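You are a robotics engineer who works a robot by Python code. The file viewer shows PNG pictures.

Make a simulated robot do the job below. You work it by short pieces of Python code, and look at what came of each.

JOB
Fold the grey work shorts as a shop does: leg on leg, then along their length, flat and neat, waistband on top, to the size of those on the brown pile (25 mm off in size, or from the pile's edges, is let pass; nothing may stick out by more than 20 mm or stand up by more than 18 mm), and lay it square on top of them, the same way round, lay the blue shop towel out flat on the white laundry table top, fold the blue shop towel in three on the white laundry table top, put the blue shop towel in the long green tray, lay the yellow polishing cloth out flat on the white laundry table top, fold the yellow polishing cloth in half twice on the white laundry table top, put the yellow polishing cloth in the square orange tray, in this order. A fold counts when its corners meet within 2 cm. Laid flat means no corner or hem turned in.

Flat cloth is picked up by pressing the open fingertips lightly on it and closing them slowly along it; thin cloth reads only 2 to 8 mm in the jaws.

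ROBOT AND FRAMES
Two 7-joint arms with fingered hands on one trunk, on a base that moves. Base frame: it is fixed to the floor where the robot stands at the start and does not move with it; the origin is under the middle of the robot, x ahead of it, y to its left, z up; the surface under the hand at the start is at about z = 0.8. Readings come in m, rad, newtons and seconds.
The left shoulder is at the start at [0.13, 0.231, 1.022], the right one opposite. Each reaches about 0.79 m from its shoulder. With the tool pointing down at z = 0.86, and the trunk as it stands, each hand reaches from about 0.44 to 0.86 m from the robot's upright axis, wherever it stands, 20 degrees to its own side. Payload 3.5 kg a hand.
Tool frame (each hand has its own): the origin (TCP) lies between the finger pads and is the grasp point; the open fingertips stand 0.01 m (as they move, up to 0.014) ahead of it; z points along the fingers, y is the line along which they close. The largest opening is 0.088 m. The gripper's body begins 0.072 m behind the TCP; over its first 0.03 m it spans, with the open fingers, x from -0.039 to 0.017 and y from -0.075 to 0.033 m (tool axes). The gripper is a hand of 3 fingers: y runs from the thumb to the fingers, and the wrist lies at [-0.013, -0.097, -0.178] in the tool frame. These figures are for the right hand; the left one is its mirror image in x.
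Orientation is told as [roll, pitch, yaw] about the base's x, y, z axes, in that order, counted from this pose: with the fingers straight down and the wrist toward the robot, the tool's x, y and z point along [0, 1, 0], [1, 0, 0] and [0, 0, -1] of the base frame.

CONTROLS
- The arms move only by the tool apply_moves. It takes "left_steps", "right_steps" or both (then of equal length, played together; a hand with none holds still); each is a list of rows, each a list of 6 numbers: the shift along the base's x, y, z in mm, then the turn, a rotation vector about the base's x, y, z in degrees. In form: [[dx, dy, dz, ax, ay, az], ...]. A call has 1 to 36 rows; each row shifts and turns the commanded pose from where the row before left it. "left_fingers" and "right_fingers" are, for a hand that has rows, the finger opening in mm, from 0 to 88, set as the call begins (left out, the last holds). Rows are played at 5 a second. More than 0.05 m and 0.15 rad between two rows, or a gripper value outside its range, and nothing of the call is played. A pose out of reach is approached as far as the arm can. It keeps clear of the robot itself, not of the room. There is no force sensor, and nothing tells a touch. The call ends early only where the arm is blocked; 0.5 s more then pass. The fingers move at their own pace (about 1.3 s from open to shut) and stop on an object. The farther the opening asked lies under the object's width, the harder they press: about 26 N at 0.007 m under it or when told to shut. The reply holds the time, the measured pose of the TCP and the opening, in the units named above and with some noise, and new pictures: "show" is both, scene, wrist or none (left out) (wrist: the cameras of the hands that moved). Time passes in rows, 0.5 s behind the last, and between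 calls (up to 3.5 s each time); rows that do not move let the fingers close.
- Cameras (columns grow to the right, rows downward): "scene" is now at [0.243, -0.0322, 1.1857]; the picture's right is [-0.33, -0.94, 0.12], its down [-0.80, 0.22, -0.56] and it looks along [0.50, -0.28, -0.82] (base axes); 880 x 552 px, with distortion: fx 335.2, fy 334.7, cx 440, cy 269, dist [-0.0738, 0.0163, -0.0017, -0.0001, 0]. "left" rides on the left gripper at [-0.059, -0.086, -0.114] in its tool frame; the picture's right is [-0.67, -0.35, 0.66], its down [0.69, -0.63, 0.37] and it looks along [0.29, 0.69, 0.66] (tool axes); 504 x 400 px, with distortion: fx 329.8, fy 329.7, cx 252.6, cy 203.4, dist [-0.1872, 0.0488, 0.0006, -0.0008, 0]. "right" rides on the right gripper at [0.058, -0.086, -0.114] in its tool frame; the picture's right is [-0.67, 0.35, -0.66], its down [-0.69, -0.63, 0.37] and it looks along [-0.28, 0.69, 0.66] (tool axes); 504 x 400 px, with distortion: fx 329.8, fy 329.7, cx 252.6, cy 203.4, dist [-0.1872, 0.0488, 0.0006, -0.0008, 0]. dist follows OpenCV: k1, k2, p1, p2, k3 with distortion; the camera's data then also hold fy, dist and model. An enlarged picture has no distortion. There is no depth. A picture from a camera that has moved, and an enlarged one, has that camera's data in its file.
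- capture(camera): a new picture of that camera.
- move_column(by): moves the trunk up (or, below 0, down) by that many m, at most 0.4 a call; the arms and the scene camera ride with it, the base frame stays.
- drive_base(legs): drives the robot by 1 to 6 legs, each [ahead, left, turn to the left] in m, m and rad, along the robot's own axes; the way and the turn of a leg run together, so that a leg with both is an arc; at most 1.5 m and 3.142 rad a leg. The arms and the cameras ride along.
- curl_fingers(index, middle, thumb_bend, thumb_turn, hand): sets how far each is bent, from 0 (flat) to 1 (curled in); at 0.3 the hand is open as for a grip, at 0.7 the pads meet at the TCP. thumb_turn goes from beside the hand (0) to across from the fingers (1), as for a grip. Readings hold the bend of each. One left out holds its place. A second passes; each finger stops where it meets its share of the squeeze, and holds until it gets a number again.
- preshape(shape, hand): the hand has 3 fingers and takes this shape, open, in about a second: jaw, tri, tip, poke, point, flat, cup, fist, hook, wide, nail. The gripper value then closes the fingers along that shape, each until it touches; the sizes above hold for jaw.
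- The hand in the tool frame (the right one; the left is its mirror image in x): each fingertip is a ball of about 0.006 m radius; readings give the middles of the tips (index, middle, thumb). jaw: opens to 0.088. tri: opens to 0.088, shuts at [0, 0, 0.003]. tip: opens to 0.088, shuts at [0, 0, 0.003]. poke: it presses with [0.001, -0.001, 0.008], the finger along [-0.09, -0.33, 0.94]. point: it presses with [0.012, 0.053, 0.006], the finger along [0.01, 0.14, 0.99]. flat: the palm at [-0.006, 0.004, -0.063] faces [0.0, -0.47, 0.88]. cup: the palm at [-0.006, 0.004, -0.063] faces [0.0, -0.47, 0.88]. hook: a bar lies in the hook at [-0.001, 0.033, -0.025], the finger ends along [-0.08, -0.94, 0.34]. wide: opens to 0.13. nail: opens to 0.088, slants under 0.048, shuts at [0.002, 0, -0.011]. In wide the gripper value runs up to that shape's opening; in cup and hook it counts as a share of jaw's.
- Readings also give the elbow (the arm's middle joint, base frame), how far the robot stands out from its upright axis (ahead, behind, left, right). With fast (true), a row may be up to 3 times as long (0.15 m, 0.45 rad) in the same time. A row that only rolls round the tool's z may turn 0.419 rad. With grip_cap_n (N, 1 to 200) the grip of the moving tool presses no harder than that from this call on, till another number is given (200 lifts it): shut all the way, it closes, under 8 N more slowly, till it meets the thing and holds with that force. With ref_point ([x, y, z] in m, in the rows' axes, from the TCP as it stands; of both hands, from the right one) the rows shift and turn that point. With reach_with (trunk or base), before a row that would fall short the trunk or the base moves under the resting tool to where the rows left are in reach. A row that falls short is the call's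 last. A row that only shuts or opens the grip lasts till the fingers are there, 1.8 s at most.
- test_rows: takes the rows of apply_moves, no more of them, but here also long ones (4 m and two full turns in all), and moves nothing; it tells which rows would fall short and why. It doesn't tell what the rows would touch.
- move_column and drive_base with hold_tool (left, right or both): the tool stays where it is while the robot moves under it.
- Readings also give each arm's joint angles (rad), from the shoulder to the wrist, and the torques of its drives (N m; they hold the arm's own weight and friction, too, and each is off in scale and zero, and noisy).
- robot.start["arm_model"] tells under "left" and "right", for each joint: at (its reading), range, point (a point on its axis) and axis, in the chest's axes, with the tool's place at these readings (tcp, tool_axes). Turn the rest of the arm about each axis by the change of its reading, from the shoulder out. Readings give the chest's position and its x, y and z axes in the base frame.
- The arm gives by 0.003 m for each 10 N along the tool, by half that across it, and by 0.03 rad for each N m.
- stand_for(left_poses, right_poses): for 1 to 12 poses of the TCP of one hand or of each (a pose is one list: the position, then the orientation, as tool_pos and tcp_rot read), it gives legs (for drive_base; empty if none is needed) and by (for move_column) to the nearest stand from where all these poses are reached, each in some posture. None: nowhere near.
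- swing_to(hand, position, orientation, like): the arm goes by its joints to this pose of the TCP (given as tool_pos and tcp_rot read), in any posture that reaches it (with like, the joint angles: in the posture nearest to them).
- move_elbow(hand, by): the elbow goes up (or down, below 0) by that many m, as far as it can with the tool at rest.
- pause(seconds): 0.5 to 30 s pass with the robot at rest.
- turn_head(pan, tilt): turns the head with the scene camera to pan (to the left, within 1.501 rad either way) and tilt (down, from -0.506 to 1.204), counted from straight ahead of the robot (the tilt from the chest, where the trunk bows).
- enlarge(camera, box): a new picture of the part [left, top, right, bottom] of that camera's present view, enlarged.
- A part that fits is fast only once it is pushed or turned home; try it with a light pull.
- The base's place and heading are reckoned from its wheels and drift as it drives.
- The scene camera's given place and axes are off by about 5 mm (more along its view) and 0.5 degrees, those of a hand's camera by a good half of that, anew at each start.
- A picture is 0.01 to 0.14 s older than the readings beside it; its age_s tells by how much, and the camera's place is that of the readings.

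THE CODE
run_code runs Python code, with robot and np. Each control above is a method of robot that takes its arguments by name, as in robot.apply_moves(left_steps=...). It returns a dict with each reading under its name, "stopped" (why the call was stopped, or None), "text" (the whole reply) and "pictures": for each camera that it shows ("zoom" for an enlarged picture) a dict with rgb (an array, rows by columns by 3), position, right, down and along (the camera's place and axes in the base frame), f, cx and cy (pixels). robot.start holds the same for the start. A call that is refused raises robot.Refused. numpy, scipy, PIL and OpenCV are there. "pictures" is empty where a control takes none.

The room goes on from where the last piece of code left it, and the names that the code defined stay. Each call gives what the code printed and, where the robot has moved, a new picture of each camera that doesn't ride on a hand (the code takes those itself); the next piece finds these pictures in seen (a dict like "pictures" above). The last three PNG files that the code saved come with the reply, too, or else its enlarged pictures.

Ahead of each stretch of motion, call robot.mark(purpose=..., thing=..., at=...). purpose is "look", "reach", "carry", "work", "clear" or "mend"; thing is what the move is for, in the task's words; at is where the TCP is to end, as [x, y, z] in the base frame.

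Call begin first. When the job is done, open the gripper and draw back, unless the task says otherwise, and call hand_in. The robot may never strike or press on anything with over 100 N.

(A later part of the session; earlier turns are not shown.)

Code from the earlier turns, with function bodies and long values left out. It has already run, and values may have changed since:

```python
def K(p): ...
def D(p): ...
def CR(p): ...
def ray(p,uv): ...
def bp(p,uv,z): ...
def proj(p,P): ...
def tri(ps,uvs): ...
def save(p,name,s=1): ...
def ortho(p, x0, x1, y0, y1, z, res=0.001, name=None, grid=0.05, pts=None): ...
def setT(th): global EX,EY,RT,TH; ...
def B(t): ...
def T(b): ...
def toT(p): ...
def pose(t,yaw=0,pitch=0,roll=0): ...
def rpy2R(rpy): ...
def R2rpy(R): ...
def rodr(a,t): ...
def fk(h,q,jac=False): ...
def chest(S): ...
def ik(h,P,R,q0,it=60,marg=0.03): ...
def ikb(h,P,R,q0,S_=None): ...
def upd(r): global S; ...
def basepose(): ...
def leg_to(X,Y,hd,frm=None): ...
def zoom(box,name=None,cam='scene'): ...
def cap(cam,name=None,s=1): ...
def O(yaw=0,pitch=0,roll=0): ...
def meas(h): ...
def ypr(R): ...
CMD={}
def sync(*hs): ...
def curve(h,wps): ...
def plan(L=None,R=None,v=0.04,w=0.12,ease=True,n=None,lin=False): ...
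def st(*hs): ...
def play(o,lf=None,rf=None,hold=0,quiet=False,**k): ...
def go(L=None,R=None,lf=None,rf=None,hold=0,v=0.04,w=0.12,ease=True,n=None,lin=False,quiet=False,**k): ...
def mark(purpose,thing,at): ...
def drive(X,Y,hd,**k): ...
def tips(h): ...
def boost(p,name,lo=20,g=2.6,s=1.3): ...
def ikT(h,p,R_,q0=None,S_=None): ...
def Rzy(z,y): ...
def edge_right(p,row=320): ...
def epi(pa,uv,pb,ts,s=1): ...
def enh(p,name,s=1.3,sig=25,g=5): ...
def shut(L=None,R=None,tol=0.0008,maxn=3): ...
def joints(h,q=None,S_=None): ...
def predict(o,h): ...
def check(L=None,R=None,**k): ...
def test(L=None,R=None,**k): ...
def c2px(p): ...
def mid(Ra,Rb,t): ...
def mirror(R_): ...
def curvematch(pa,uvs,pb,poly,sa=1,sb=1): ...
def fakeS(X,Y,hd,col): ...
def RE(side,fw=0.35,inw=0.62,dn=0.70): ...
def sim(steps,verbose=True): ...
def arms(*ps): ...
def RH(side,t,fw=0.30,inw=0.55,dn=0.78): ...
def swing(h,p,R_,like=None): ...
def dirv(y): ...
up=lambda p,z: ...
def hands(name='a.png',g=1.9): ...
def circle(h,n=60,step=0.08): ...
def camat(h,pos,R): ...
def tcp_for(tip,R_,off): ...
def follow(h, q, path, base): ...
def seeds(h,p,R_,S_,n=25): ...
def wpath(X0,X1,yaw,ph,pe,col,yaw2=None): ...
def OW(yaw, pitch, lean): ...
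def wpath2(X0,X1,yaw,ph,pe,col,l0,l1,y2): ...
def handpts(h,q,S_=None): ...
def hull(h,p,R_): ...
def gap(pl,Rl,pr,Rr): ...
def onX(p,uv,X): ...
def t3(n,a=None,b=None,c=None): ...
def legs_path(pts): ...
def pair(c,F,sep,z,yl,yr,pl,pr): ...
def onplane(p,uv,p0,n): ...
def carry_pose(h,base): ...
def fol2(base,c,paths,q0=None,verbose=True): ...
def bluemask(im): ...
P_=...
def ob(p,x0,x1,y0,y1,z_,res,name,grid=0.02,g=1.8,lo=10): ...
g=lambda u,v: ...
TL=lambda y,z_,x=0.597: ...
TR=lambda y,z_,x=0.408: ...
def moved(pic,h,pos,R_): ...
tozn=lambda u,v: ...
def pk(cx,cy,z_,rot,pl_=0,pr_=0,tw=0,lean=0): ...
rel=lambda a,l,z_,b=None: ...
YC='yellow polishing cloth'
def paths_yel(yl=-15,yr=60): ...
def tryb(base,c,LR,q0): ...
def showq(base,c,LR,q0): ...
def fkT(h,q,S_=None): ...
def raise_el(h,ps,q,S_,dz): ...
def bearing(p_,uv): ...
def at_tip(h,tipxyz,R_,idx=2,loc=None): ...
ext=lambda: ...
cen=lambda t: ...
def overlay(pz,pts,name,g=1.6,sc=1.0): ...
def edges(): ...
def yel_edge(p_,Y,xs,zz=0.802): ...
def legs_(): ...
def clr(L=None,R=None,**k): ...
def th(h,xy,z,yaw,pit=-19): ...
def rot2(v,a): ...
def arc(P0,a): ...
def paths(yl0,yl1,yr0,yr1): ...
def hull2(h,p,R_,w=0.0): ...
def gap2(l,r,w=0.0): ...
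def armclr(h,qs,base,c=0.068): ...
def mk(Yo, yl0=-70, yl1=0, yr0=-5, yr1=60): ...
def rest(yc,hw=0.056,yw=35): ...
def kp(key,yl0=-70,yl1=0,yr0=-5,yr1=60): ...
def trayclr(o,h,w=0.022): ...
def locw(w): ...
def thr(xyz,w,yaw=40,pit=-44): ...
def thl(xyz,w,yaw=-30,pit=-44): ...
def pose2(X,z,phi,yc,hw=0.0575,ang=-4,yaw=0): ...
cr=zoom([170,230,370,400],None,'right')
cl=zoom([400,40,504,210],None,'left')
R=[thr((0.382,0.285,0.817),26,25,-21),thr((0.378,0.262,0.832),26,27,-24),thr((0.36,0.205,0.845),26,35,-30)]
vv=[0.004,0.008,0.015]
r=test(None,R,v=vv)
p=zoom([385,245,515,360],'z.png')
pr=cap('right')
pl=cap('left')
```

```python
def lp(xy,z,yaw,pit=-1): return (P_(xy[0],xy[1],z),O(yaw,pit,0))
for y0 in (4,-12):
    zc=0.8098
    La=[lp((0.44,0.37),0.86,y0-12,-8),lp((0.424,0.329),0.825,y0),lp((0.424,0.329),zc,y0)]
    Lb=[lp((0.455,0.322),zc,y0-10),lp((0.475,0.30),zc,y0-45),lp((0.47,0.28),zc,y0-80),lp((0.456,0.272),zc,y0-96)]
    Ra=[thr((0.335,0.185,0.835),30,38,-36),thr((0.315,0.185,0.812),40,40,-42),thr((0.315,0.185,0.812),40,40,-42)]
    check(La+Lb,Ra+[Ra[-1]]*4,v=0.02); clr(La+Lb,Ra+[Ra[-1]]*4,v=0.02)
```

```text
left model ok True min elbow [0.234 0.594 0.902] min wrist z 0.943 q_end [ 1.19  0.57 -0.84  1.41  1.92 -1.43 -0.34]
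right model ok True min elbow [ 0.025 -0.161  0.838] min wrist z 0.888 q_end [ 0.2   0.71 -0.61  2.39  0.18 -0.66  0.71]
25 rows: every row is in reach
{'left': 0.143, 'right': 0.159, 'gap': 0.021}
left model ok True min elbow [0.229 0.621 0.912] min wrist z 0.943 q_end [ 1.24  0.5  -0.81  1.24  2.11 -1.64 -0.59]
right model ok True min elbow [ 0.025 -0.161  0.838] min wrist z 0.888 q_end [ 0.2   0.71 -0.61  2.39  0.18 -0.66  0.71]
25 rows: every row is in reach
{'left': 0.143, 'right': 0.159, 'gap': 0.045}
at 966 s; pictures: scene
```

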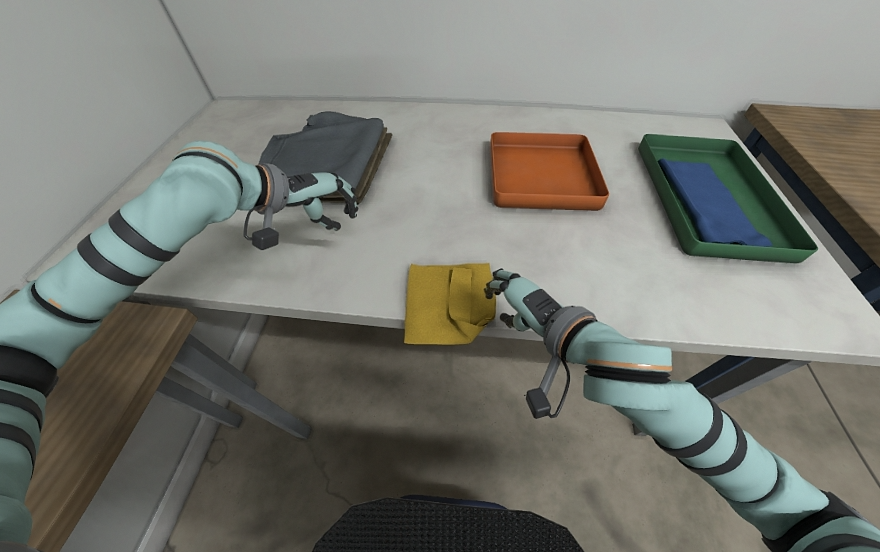

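```python
y0=-8; zc=0.8096
La=[lp((0.44,0.37),0.86,y0-12,-8),lp((0.420,0.329),0.826,y0),lp((0.420,0.329),zc,y0)]
Ra=[thr((0.33,0.18,0.835),30,38,-36),thr((0.315,0.175,0.815),40,40,-42),thr((0.315,0.175,0.815),40,40,-42)]
Lb=[lp((0.452,0.322),zc,y0-8),lp((0.475,0.30),zc,y0-45),lp((0.472,0.28),zc,y0-80),lp((0.462,0.273),zc,y0-96)]
vv=[0.03,0.015,0.005]
mark('mend',YC,Lb[-1][0])
go(La,Ra,lf=52,rf=40,v=vv)
print(tips('left'))
go(Lb,None,v=0.012,w=0.11)
print(tips('left'))
p=zoom([385,245,515,360],'z.png'); ob(p,0.31,0.53,0.18,0.40,0.806,0.00025,'o.png',grid=0.02,g=1.3)
pr=cap('right'); pl=cap('left'); boost({'rgb':np.hstack([pl['rgb'],pr['rgb']])},'h.png',5,1.3,1.6)
```

```text
left at [0.4182 0.3279 0.8125] ypr [-8.  -0.9 -0.1] err [-1.8 -1.1  2.9] w 0.0518 q [ 0.94  0.62 -0.81  2.07  1.06 -1.98  1.7 ]
right at [0.3315 0.1867 0.8324] ypr [ 39.8 -41.6  -0.1] err [ 1.9 -0.6 -1.8] w 0.0384 q [ 0.19  0.73 -0.59  2.42  0.2  -0.67  0.72]
[[0.4486 0.3186 0.8102]
 [0.4517 0.3326 0.8099]
 [0.3857 0.3327 0.8094]]
left at [0.4629 0.2719 0.8124] ypr [-103.8   -0.8   -0.2] err [ 0.9 -1.1  2.8] w 0.0271 q [ 1.23  0.51 -0.79  1.28  2.06 -1.62 -0.52]
[[0.4545 0.2561 0.8095]
 [0.4686 0.2539 0.8094]
 [0.4692 0.2948 0.8087]]
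at 973 s; pictures: scene, z.png, o.png, h.png
```

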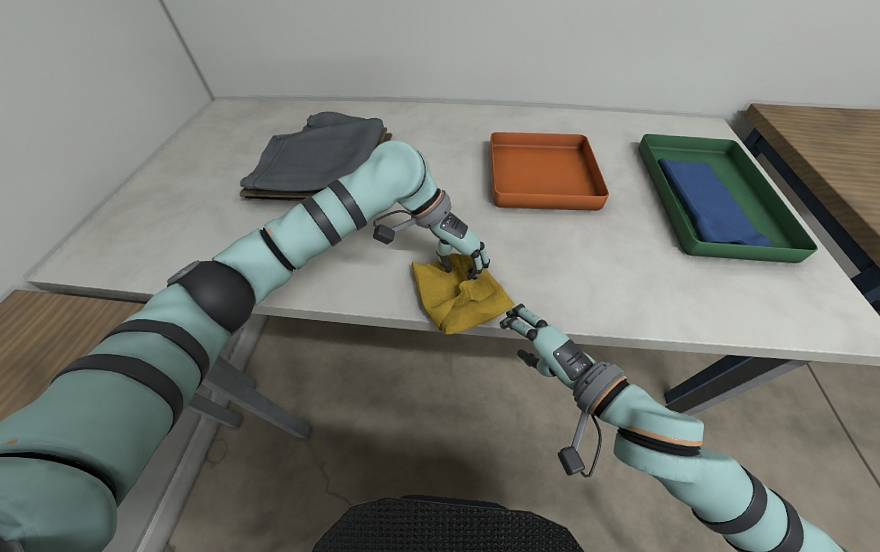

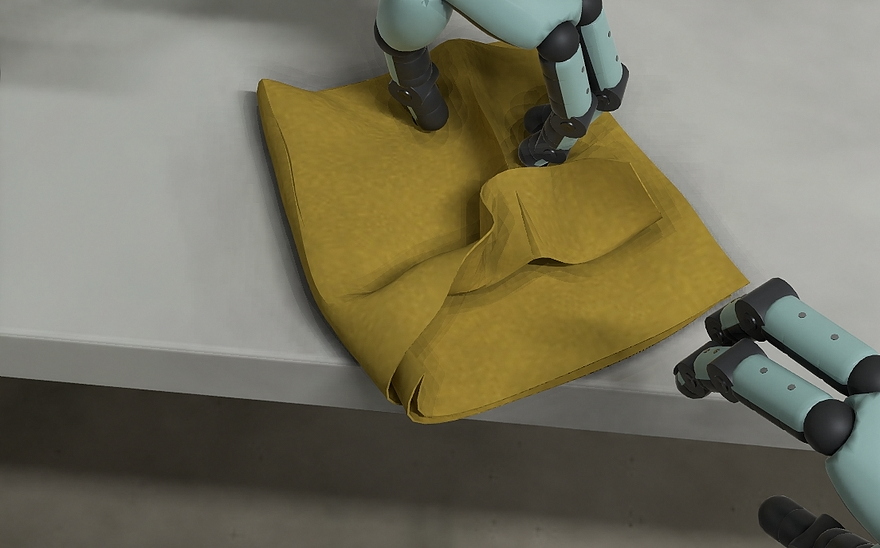

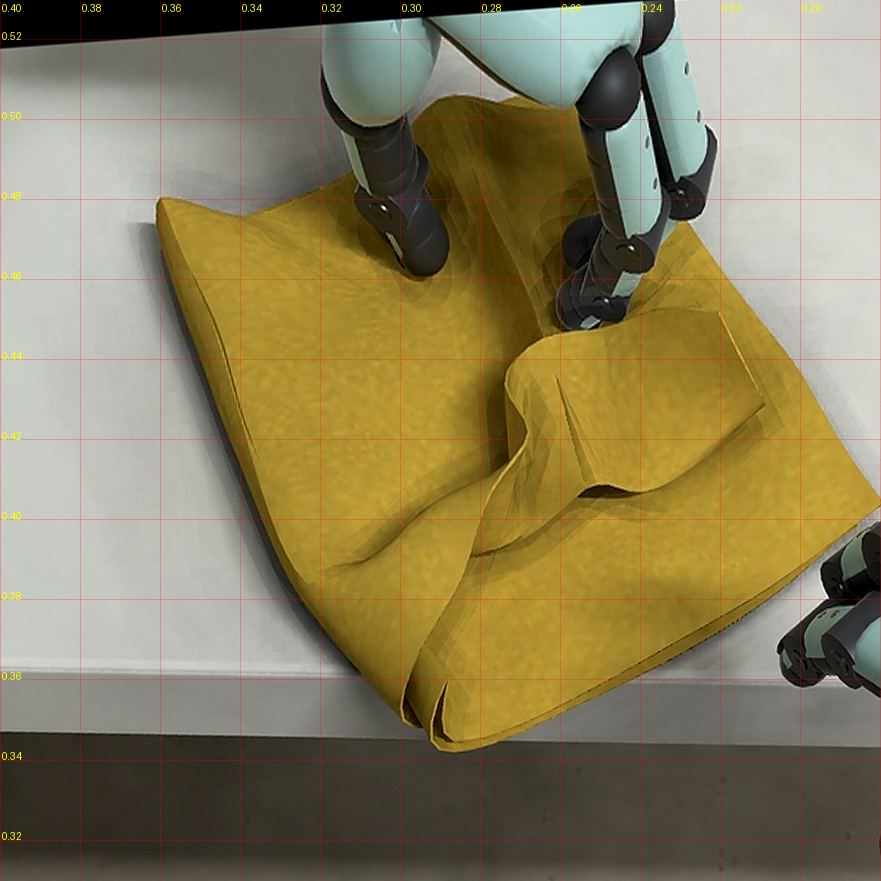

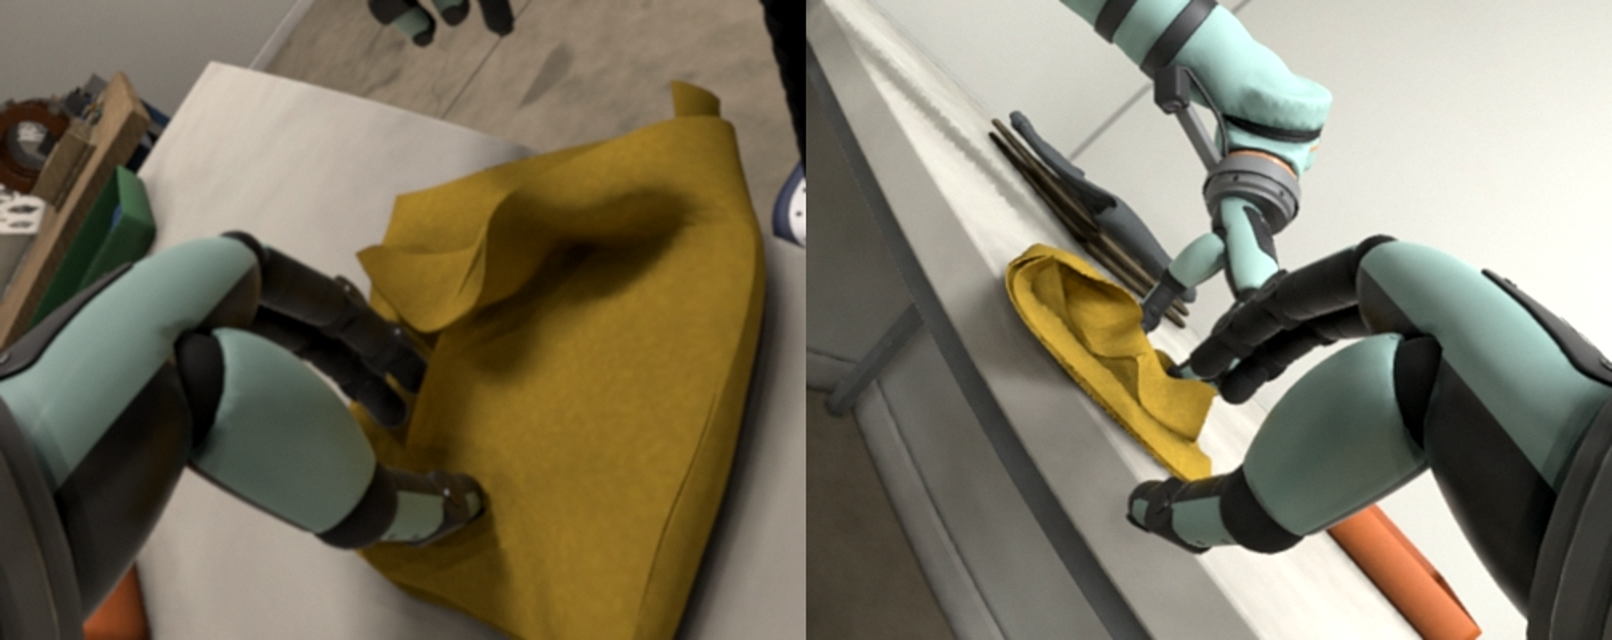

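```python
p0,R_=CMD['left']
mark('mend',YC,p0)
go([(p0+np.array([0,0,0.0012]),O(-98,-1,0))],None,lf=58,n=4,hold=2,grip_cap_n=200)
print(tips('left'))
p=zoom([385,245,525,360],'z.png'); ob(p,0.31,0.53,0.16,0.40,0.806,0.00025,'o.png',grid=0.02,g=1.3)
pr=cap('right'); pl=cap('left'); boost({'rgb':np.hstack([pl['rgb'],pr['rgb']])},'h.png',5,1.3,1.6)
```

```text
left at [0.4607 0.2708 0.8118] ypr [-98.2  -1.1  -0.1] err [-1.3 -2.2  1. ] w 0.0344 q [ 1.2   0.54 -0.78  1.35  1.99 -1.55 -0.44]
[[0.4515 0.2476 0.8091]
 [0.4659 0.2453 0.8093]
 [0.4644 0.2926 0.809 ]]
at 976 s; pictures: scene, z.png, o.png, h.png
```

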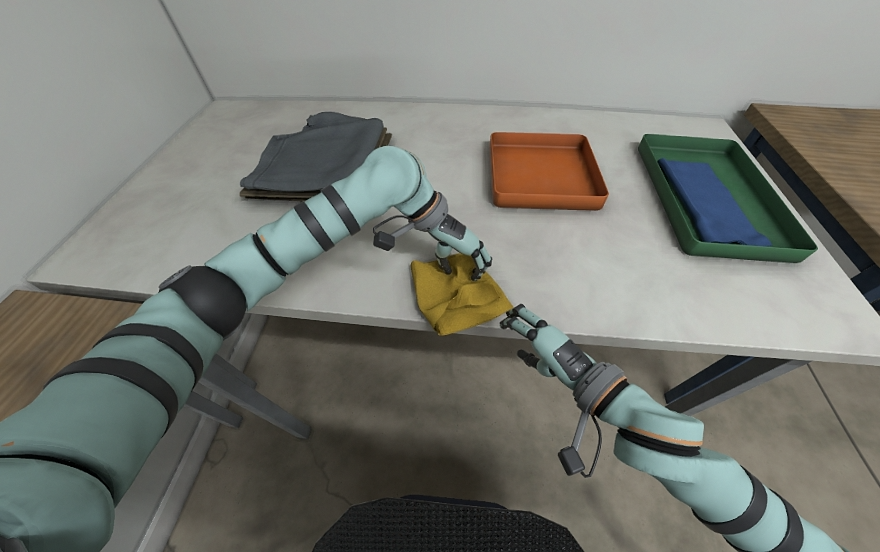

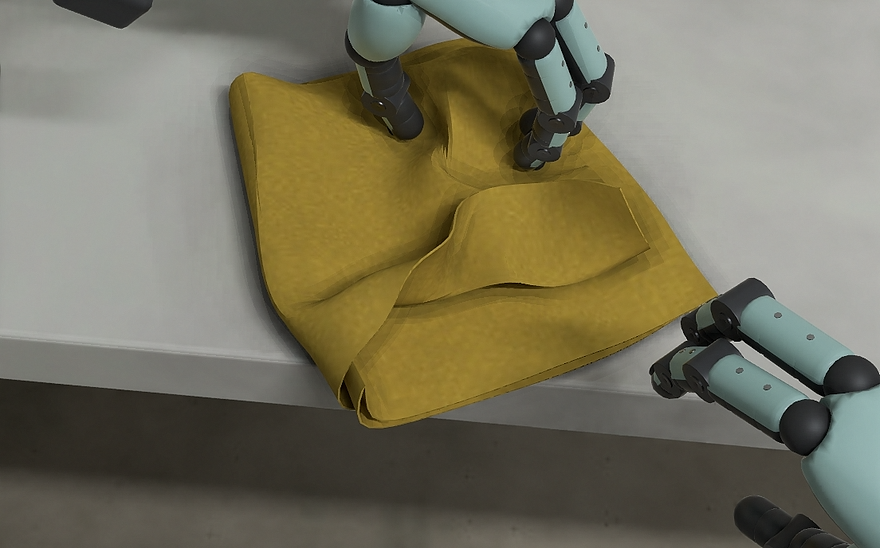

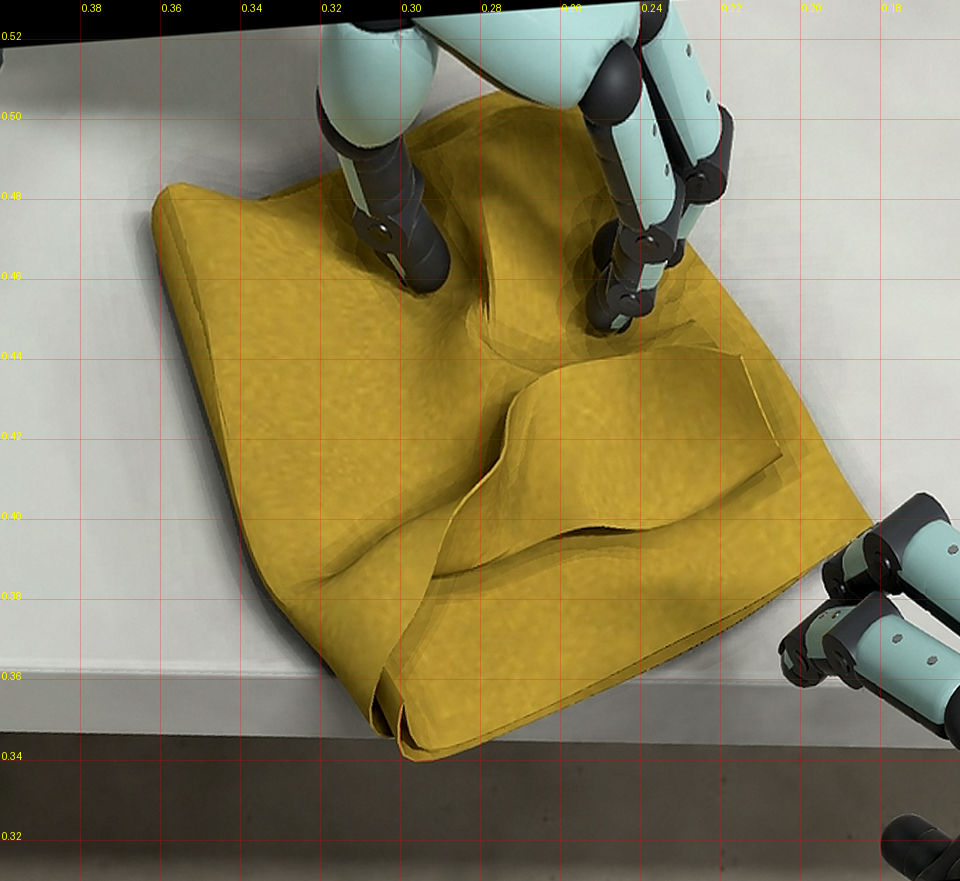

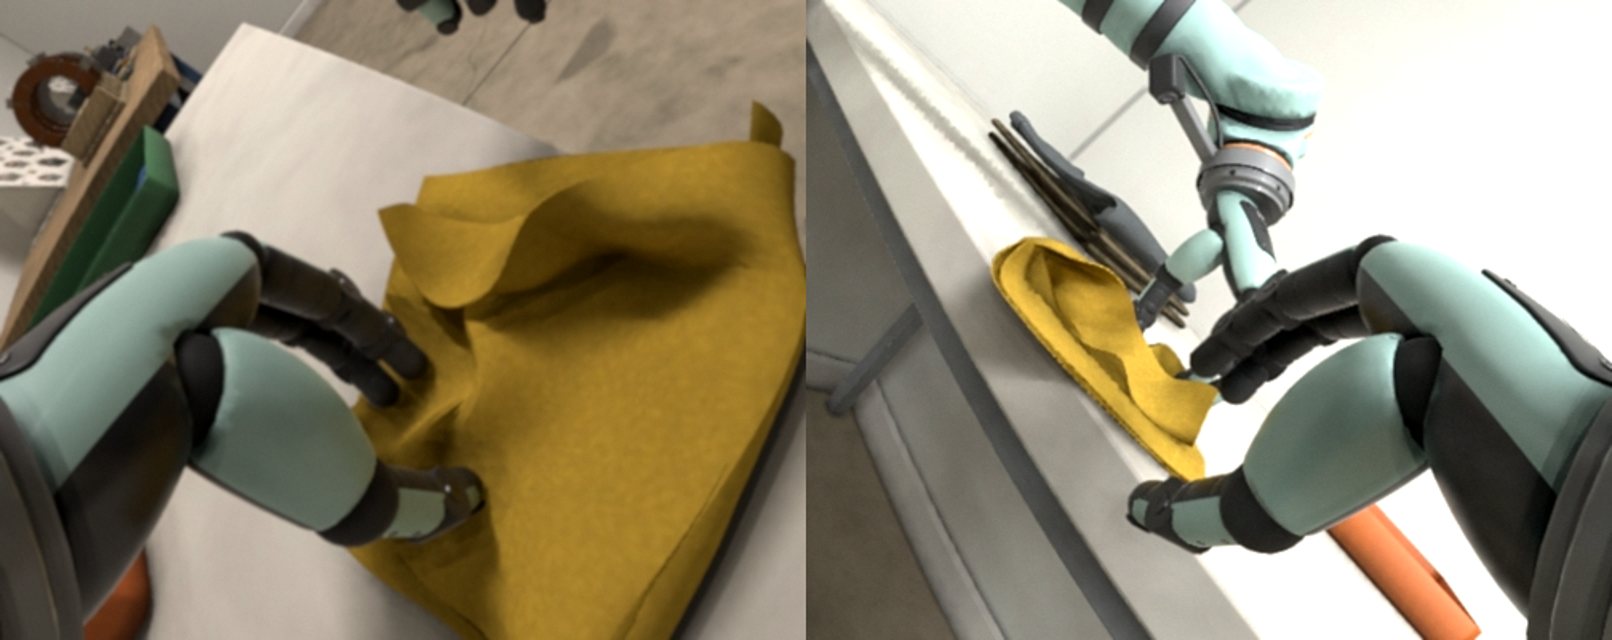

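```python
p0,R_=CMD['left']
L=[(p0+np.array([0,0,0.004]),R_),(p0+np.array([0,0,0.03]),O(-92,-4,0)),(P_(0.47,0.36,0.88),O(-70,-14,0))]
mark('mend',YC,L[-1][0])
go(L,None,v=[0.001,0.012,0.03],ease=False)
p=zoom([385,235,535,360],'z.png'); ob(p,0.31,0.54,0.15,0.40,0.806,0.00025,'o.png',grid=0.02,g=1.3)
pr=cap('right'); pl=cap('left'); boost({'rgb':np.hstack([pl['rgb'],pr['rgb']])},'h.png',5,1.3,1.6)
```

```text
left at [0.4691 0.3604 0.8767] ypr [-70.3 -14.    0.1] err [-0.9  0.4 -3.3] w 0.058 q [ 0.96  0.87 -0.56  1.74  1.85 -1.23 -0.13]
at 978 s; pictures: scene, z.png, o.png, h.png
```

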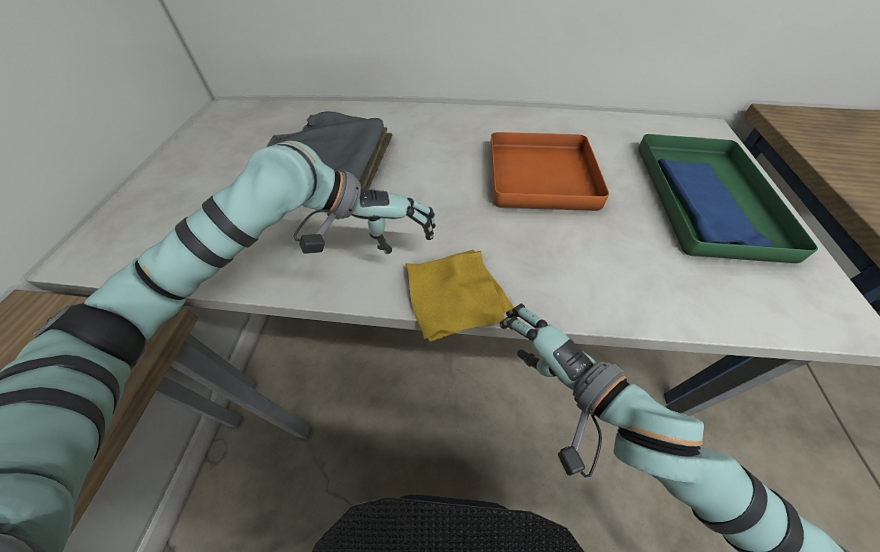

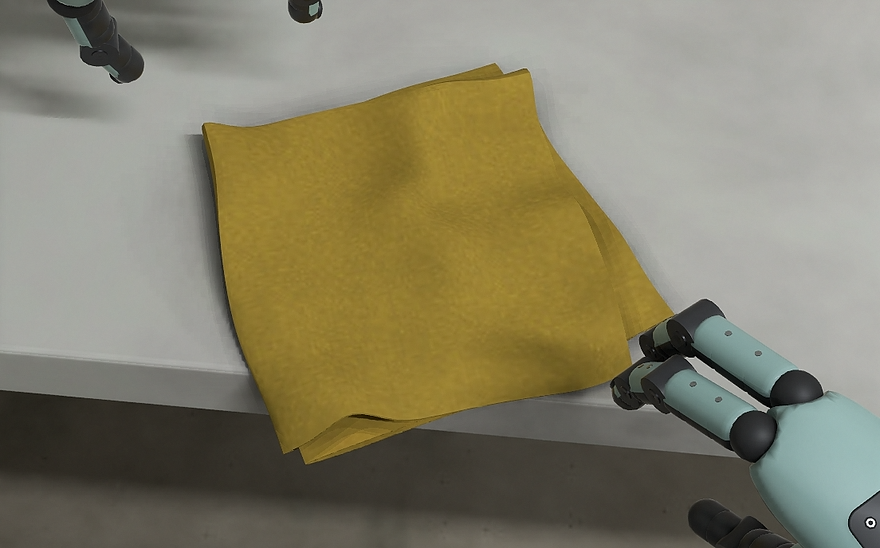

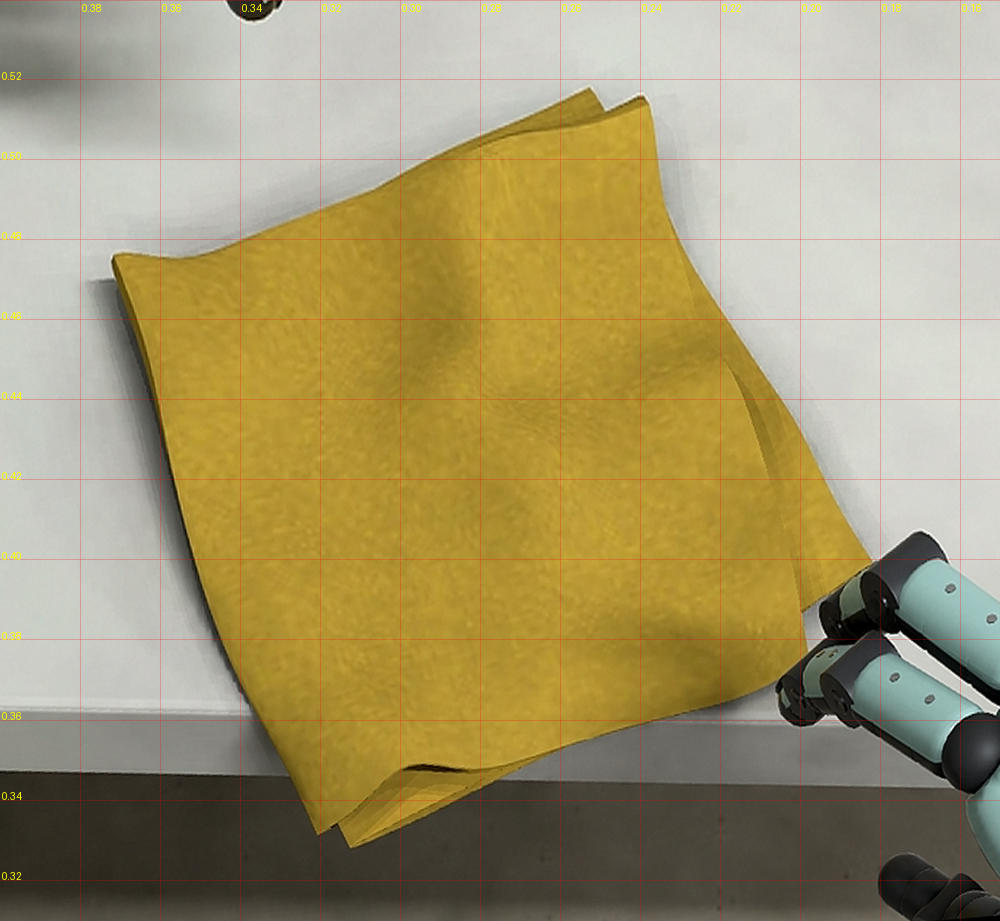

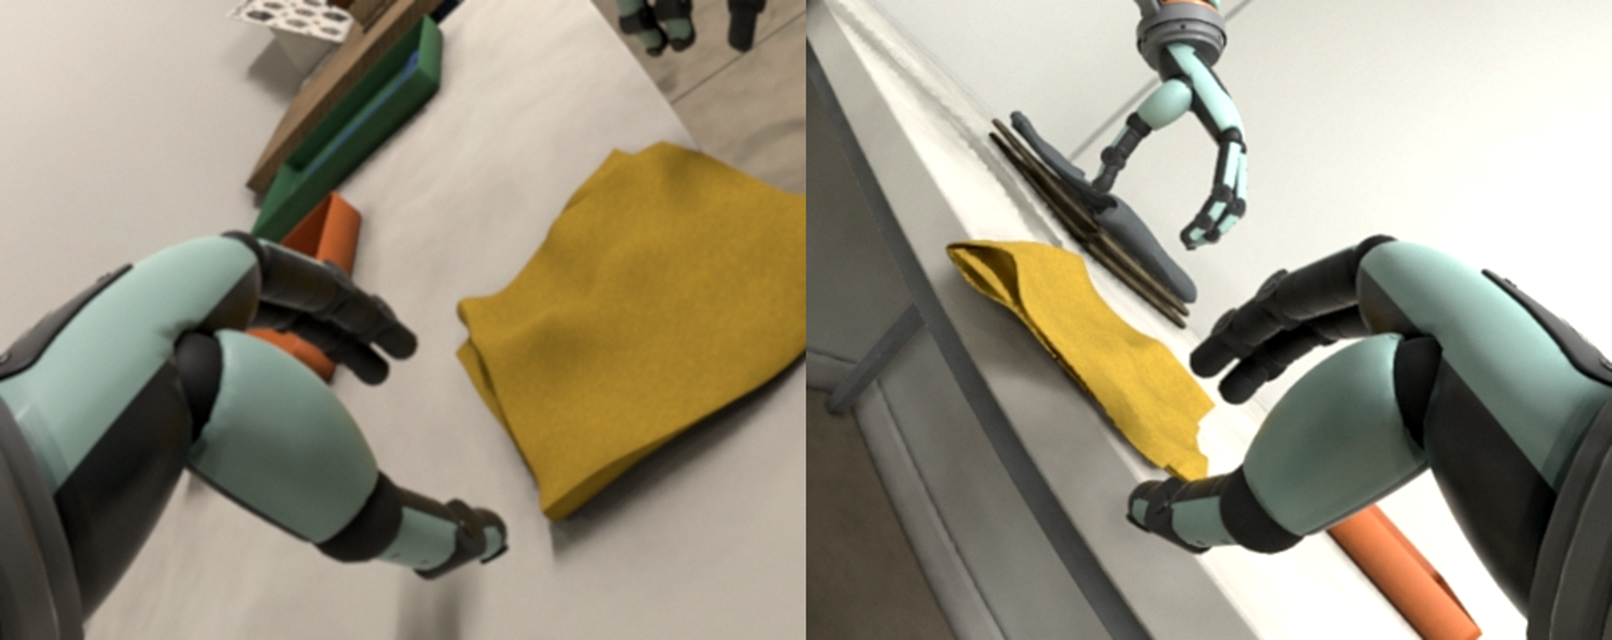

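```python
cl=zoom([365,70,445,130],None,'left'); boost(cl,'a.png',5,2.2,1.8)
cr=zoom([195,255,275,315],None,'right'); boost(cr,'c.png',10,1.6,1.8)
b=zoom([480,285,530,335]); boost(b,'b.png',10,1.7,1.1)
```

```text
at 978 s; pictures: a.png, c.png, b.png
```

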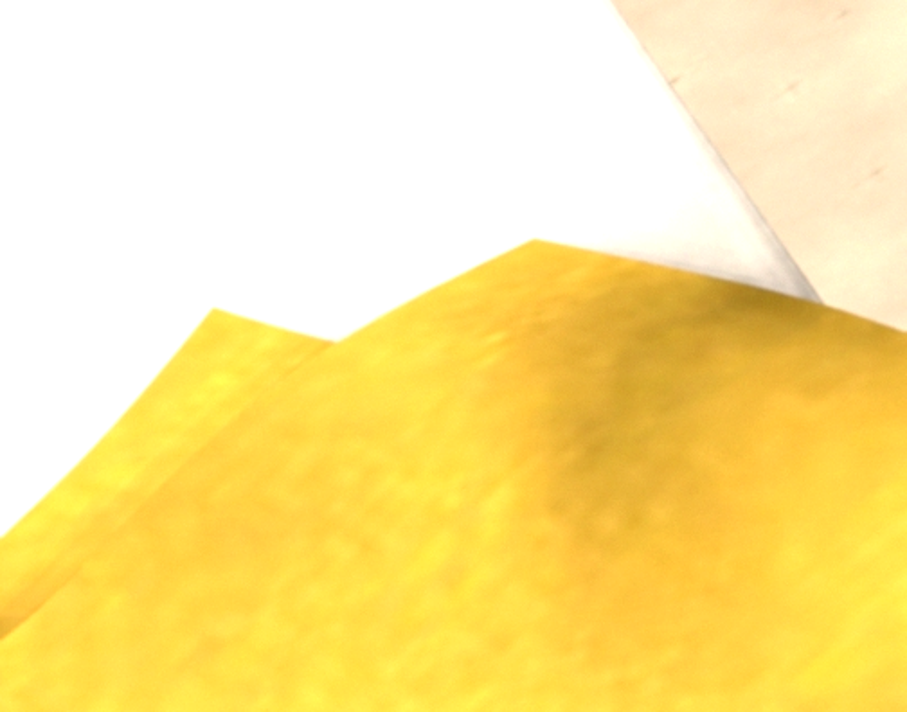

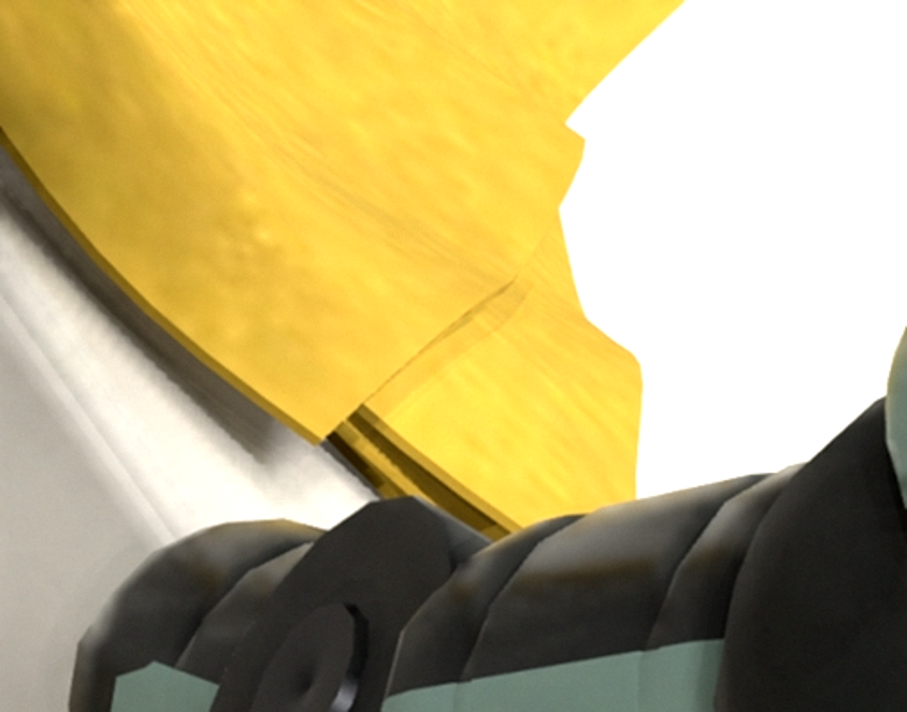

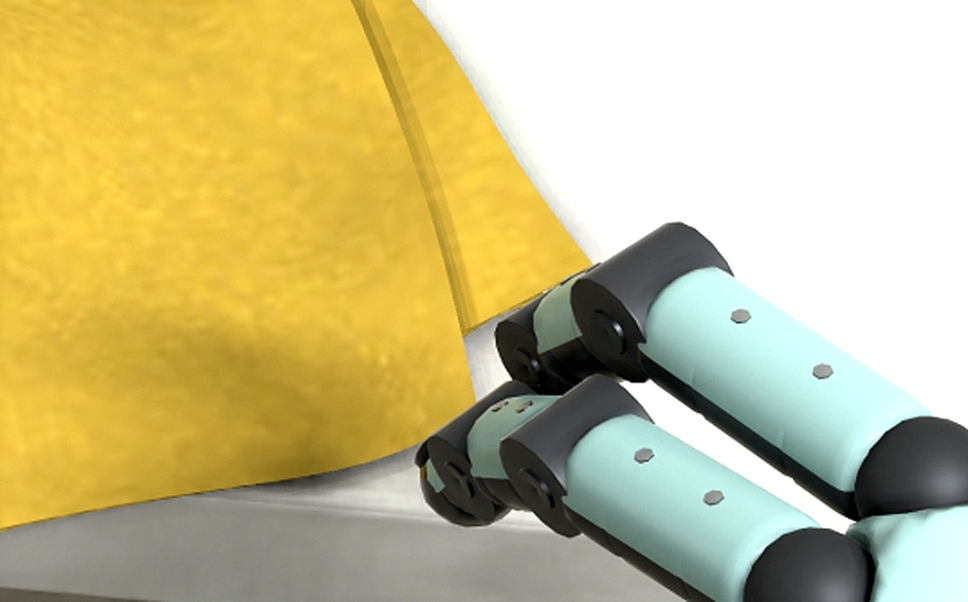

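```python
print('L4',tri([cl,cr],[(535/1.8,240/1.8),(318/1.8,443/1.8)]))
print('L3',tri([cl,b],[(212/1.8,309/1.8),(597/1.1,263/1.1)]))
for uv in [(335,445),(380,490),(352,425),(420,480),(490,535),(505,530),(362,408),(430,465),(520,525)]: print(uv,bp(cr,(uv[0]/1.8,uv[1]/1.8),0.802).round(4),bp(cr,(uv[0]/1.8,uv[1]/1.8),0.805).round(4))
c2=zoom([218,285,245,305],None,'right'); boost(c2,'c.png',10,1.8,1.8)
```

```text
L4 (array([0.3791, 0.1971, 0.8029]), [1.2059894117104974, 1.7292032645201756])
L3 (array([0.4013, 0.1807, 0.805 ]), [5.605650902418447, 5.482845651594115])
(335, 445) [0.3839 0.1977 0.802 ] [0.3737 0.195  0.805 ]
(380, 490) [0.3856 0.1945 0.802 ] [0.3753 0.1919 0.805 ]
(352, 425) [0.389  0.1993 0.802 ] [0.3786 0.1965 0.805 ]
(420, 480) [0.3933 0.1952 0.802 ] [0.3826 0.1926 0.805 ]
(490, 535) [0.398 0.191 0.802] [0.3871 0.1886 0.805 ]
(505, 530) [0.4013 0.1913 0.802 ] [0.3903 0.1889 0.805 ]
(362, 408) [0.3928 0.2006 0.802 ] [0.3822 0.1977 0.805 ]
(430, 465) [0.397  0.1963 0.802 ] [0.3861 0.1937 0.805 ]
(520, 525) [0.4047 0.1917 0.802 ] [0.3935 0.1892 0.805 ]
at 978 s; pictures: c.png
```

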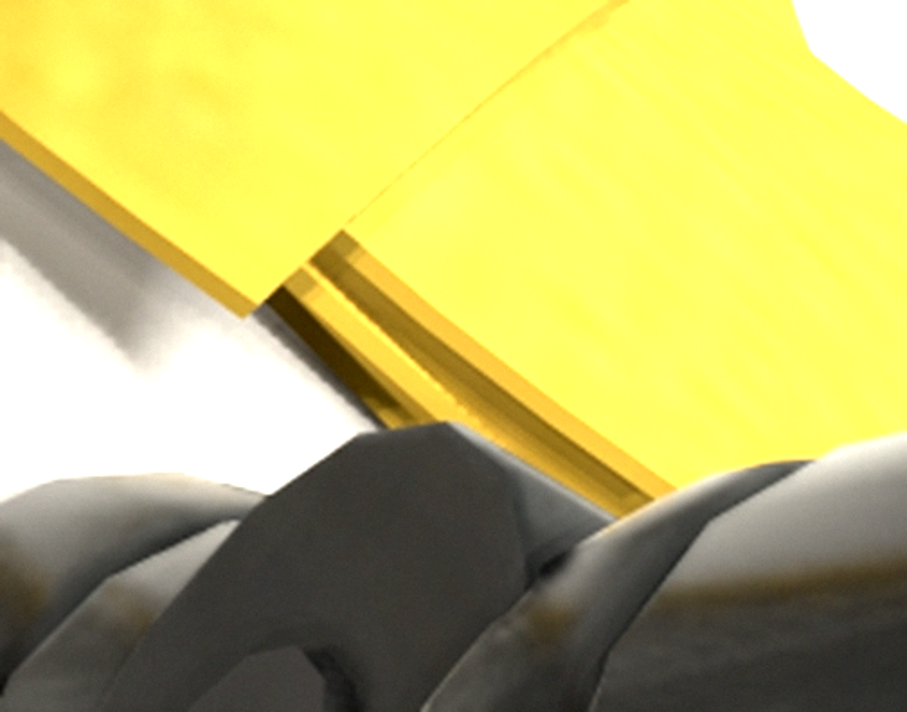

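```python
R=[thr((0.325,0.185,0.797),40,38,-42)]
mark('mend',YC,R[-1][0])
go(None,R,v=0.012)
pr=cap('right'); u=proj(pr,np.array([0.39,0.195,0.803])); print(u)
cr=zoom([u[0]-36,u[1]-30,u[0]+36,u[1]+28],None,'right'); boost(cr,'c.png',10,1.6,1.9)
c2=zoom([70,130,290,305],None,'right'); boost(c2,'a.png',10,1.5,2.0)
b=zoom([415,285,530,350]); boost(b,'b.png',10,1.6,1.4)
```

```text
right at [0.3399 0.1956 0.8157] ypr [ 37.9 -41.7  -0.1] err [-0.1 -1.2 -0.5] w 0.0384 q [ 0.18  0.66 -0.61  2.35  0.14 -0.65  0.7 ]
[251.4653 281.3681]
at 980 s; pictures: scene, c.png, a.png, b.png
```

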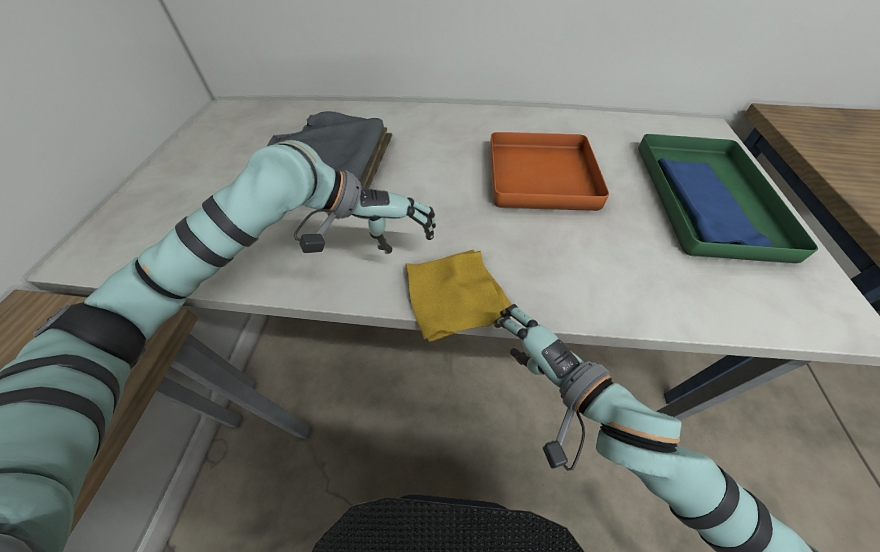

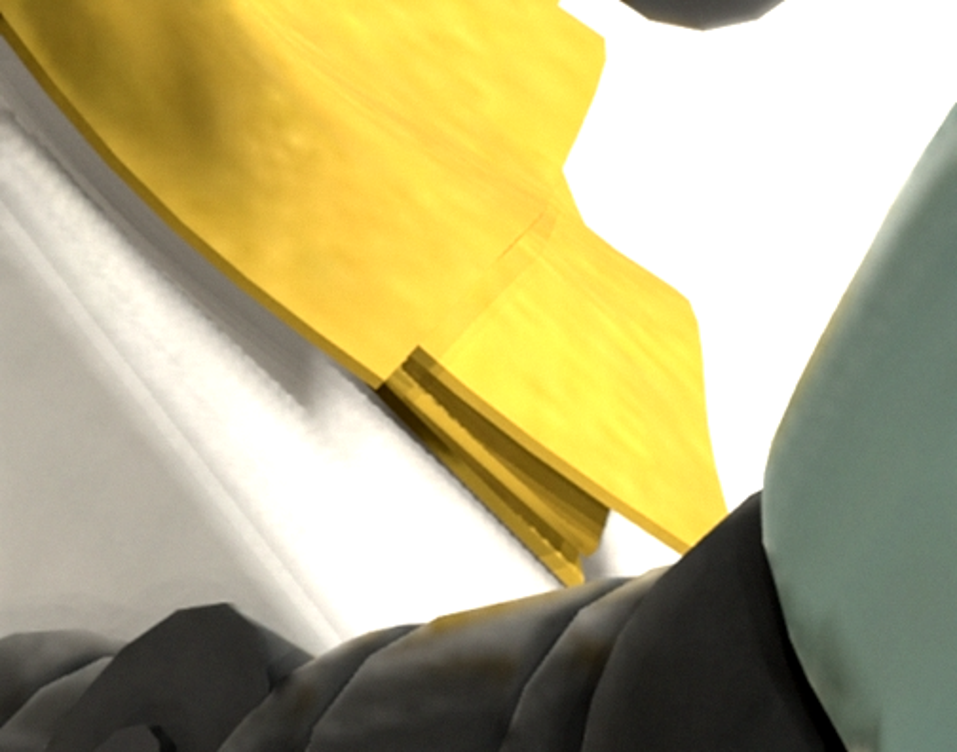

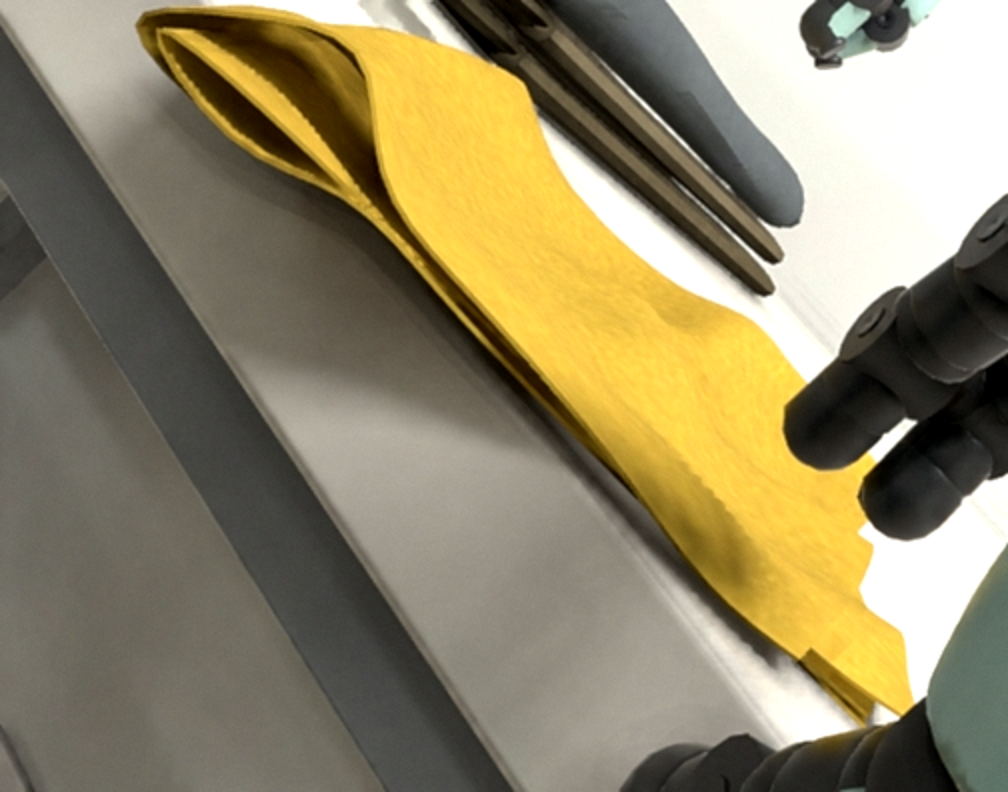

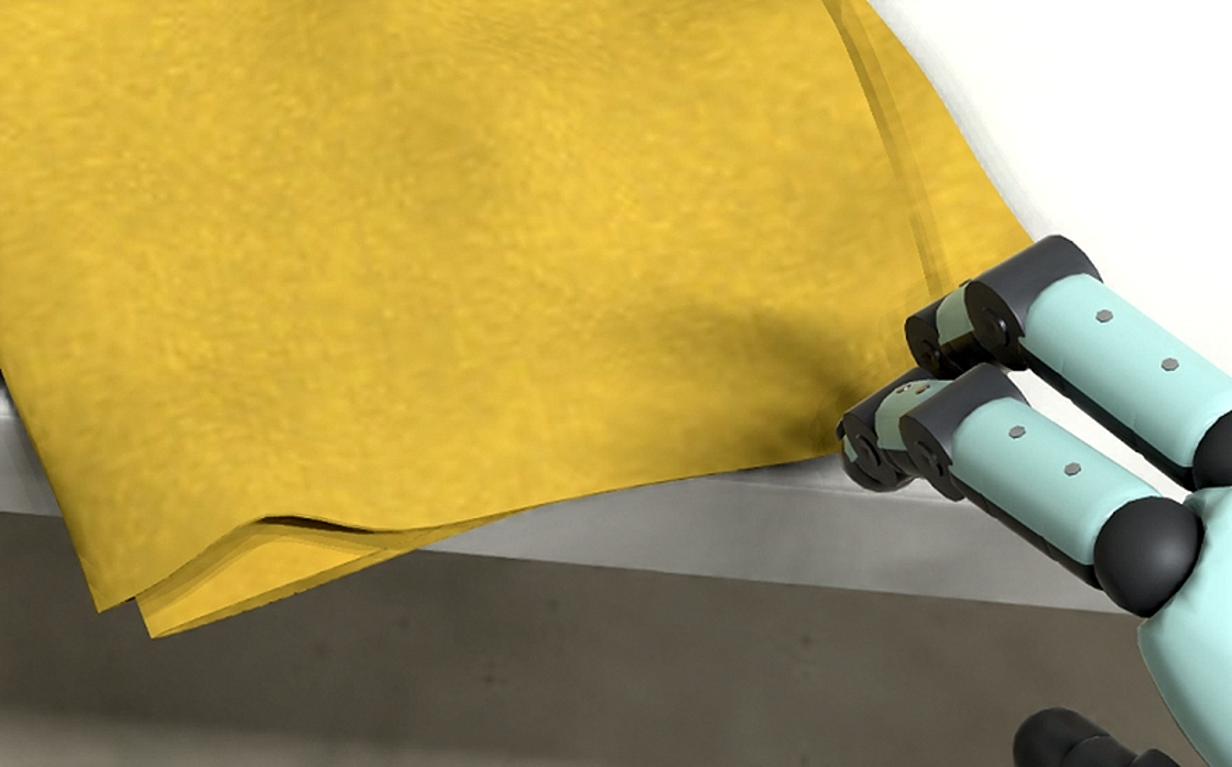

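```python
n=np.array([0.018,0.014,0]); n/=np.linalg.norm(n)
for nm,uv in (('L1',(578,585)),('L2',(593,553))):
    print(nm,[onplane(cr,(uv[0]/1.9,uv[1]/1.9),np.array([0.401,0.181,0])-n*d,n).round(4) for d in (0,0.003,0.006)])
print('L4 hem')
curvematch(c2,[(150,20),(250,10),(340,35),(370,90),(385,170),(430,260),(520,370),(600,455),(660,525),(720,600)],b,[(98,612),(135,597),(200,555),(265,518),(330,520),(390,531),(480,516),(600,492),(720,473),(835,455),(900,425)],2,1.4)
print('L3 hem')
curvematch(c2,[(160,35),(230,90),(300,160),(370,215),(430,285)],b,[(152,637),(250,603),(350,563),(430,537),(520,510)],2,1.4)
```

```text
L1 [array([0.397 , 0.1861, 0.7989]), array([0.3937, 0.1856, 0.7996]), array([0.3903, 0.185 , 0.8004])]
L2 [array([0.3966, 0.1866, 0.8006]), array([0.3932, 0.1861, 0.8013]), array([0.3898, 0.1856, 0.802 ])]
L4 hem
(150, 20) [0.3377 0.3181 0.7966] err 0.5 [125. 601.]
(250, 10) [0.3393 0.3079 0.8084] err 0.1 [192. 560.]
(340, 35) [0.3435 0.2975 0.8151] err 0.4 [265. 518.]
(370, 90) [0.3448 0.2879 0.8131] err 0.6 [333. 521.]
(385, 170) [0.3472 0.2785 0.8071] err 0.1 [399. 529.]
(430, 260) [0.3527 0.2668 0.8028] err 1.4 [480. 516.]
(520, 370) [0.359  0.2478 0.8015] err 0.7 [612. 490.]
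(600, 455) [0.363  0.232  0.8018] err 0.3 [720. 473.]
(660, 525) [0.3663 0.2198 0.8014] err 0.3 [803. 460.]
(720, 600) [0.3724 0.2082 0.7999] err 1.0 [878. 435.]
L3 hem
(160, 35) [0.3334 0.3099 0.7979] err 0.5 [177. 628.]
(230, 90) [0.3379 0.2988 0.7996] err 0.1 [255. 601.]
(300, 160) [0.3441 0.2873 0.7995] err 0.2 [337. 568.]
(370, 215) [0.3486 0.276  0.8012] err 1.0 [416. 542.]
(430, 285) [0.3539 0.2647 0.8003] err 1.3 [495. 518.]
at 980 s; pictures: none, as the robot has not moved
```

```python
L=[th('left',(0.457,0.33),0.845,-70,-19),th('left',(0.455,0.312),0.822,-72,-19),th('left',(0.455,0.312),0.8082,-72,-19),th('left',(0.455,0.312),0.8082,-72,-19)]
R=[thr((0.312,0.235,0.806),40,36,-39),thr((0.318,0.278,0.8095),40,32,-37),thr((0.340,0.289,0.8088),40,32,-36),thr((0.3555,0.2945,0.8115),40,32,-36)]
vv=[0.02,0.015,0.006,0.005]
r=test(L,R,v=vv); c=clr(L,R,v=vv)
if 'every row' in r['text'] and c['gap']>0.015:
    mark('mend',YC,R[-1][0])
    go(L,R,lf=22,v=vv)
    print(tips('left')[2],tips('right')[2])
    pr=cap('right'); boost(pr,'r.png',5,1.3,1.9)
    p=zoom([385,235,535,360],'z.png')
    pl=cap('left'); boost(pl,'l.png',5,1.6,1.7)
```

```text
15 rows: every row is in reach
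{'left': 0.122, 'right': 0.138, 'gap': 0.031}
left at [0.4593 0.2962 0.8162] ypr [-71.7 -19.   -0.3] err [-0.9  0.1  0.5] w 0.0229 q [ 0.88  0.66 -0.6   1.69  1.66 -1.09 -0.23]
right at [0.3749 0.307  0.8281] ypr [ 31.9 -36.    0.1] err [ 1.6  1.4 -0.5] w 0.0384 q [ 0.42  0.22 -0.75  2.16  0.08 -1.13  0.8 ]
[0.4539 0.3107 0.8084] [0.3577 0.2965 0.8102]
at 983 s; pictures: scene, r.png, z.png, l.png
```

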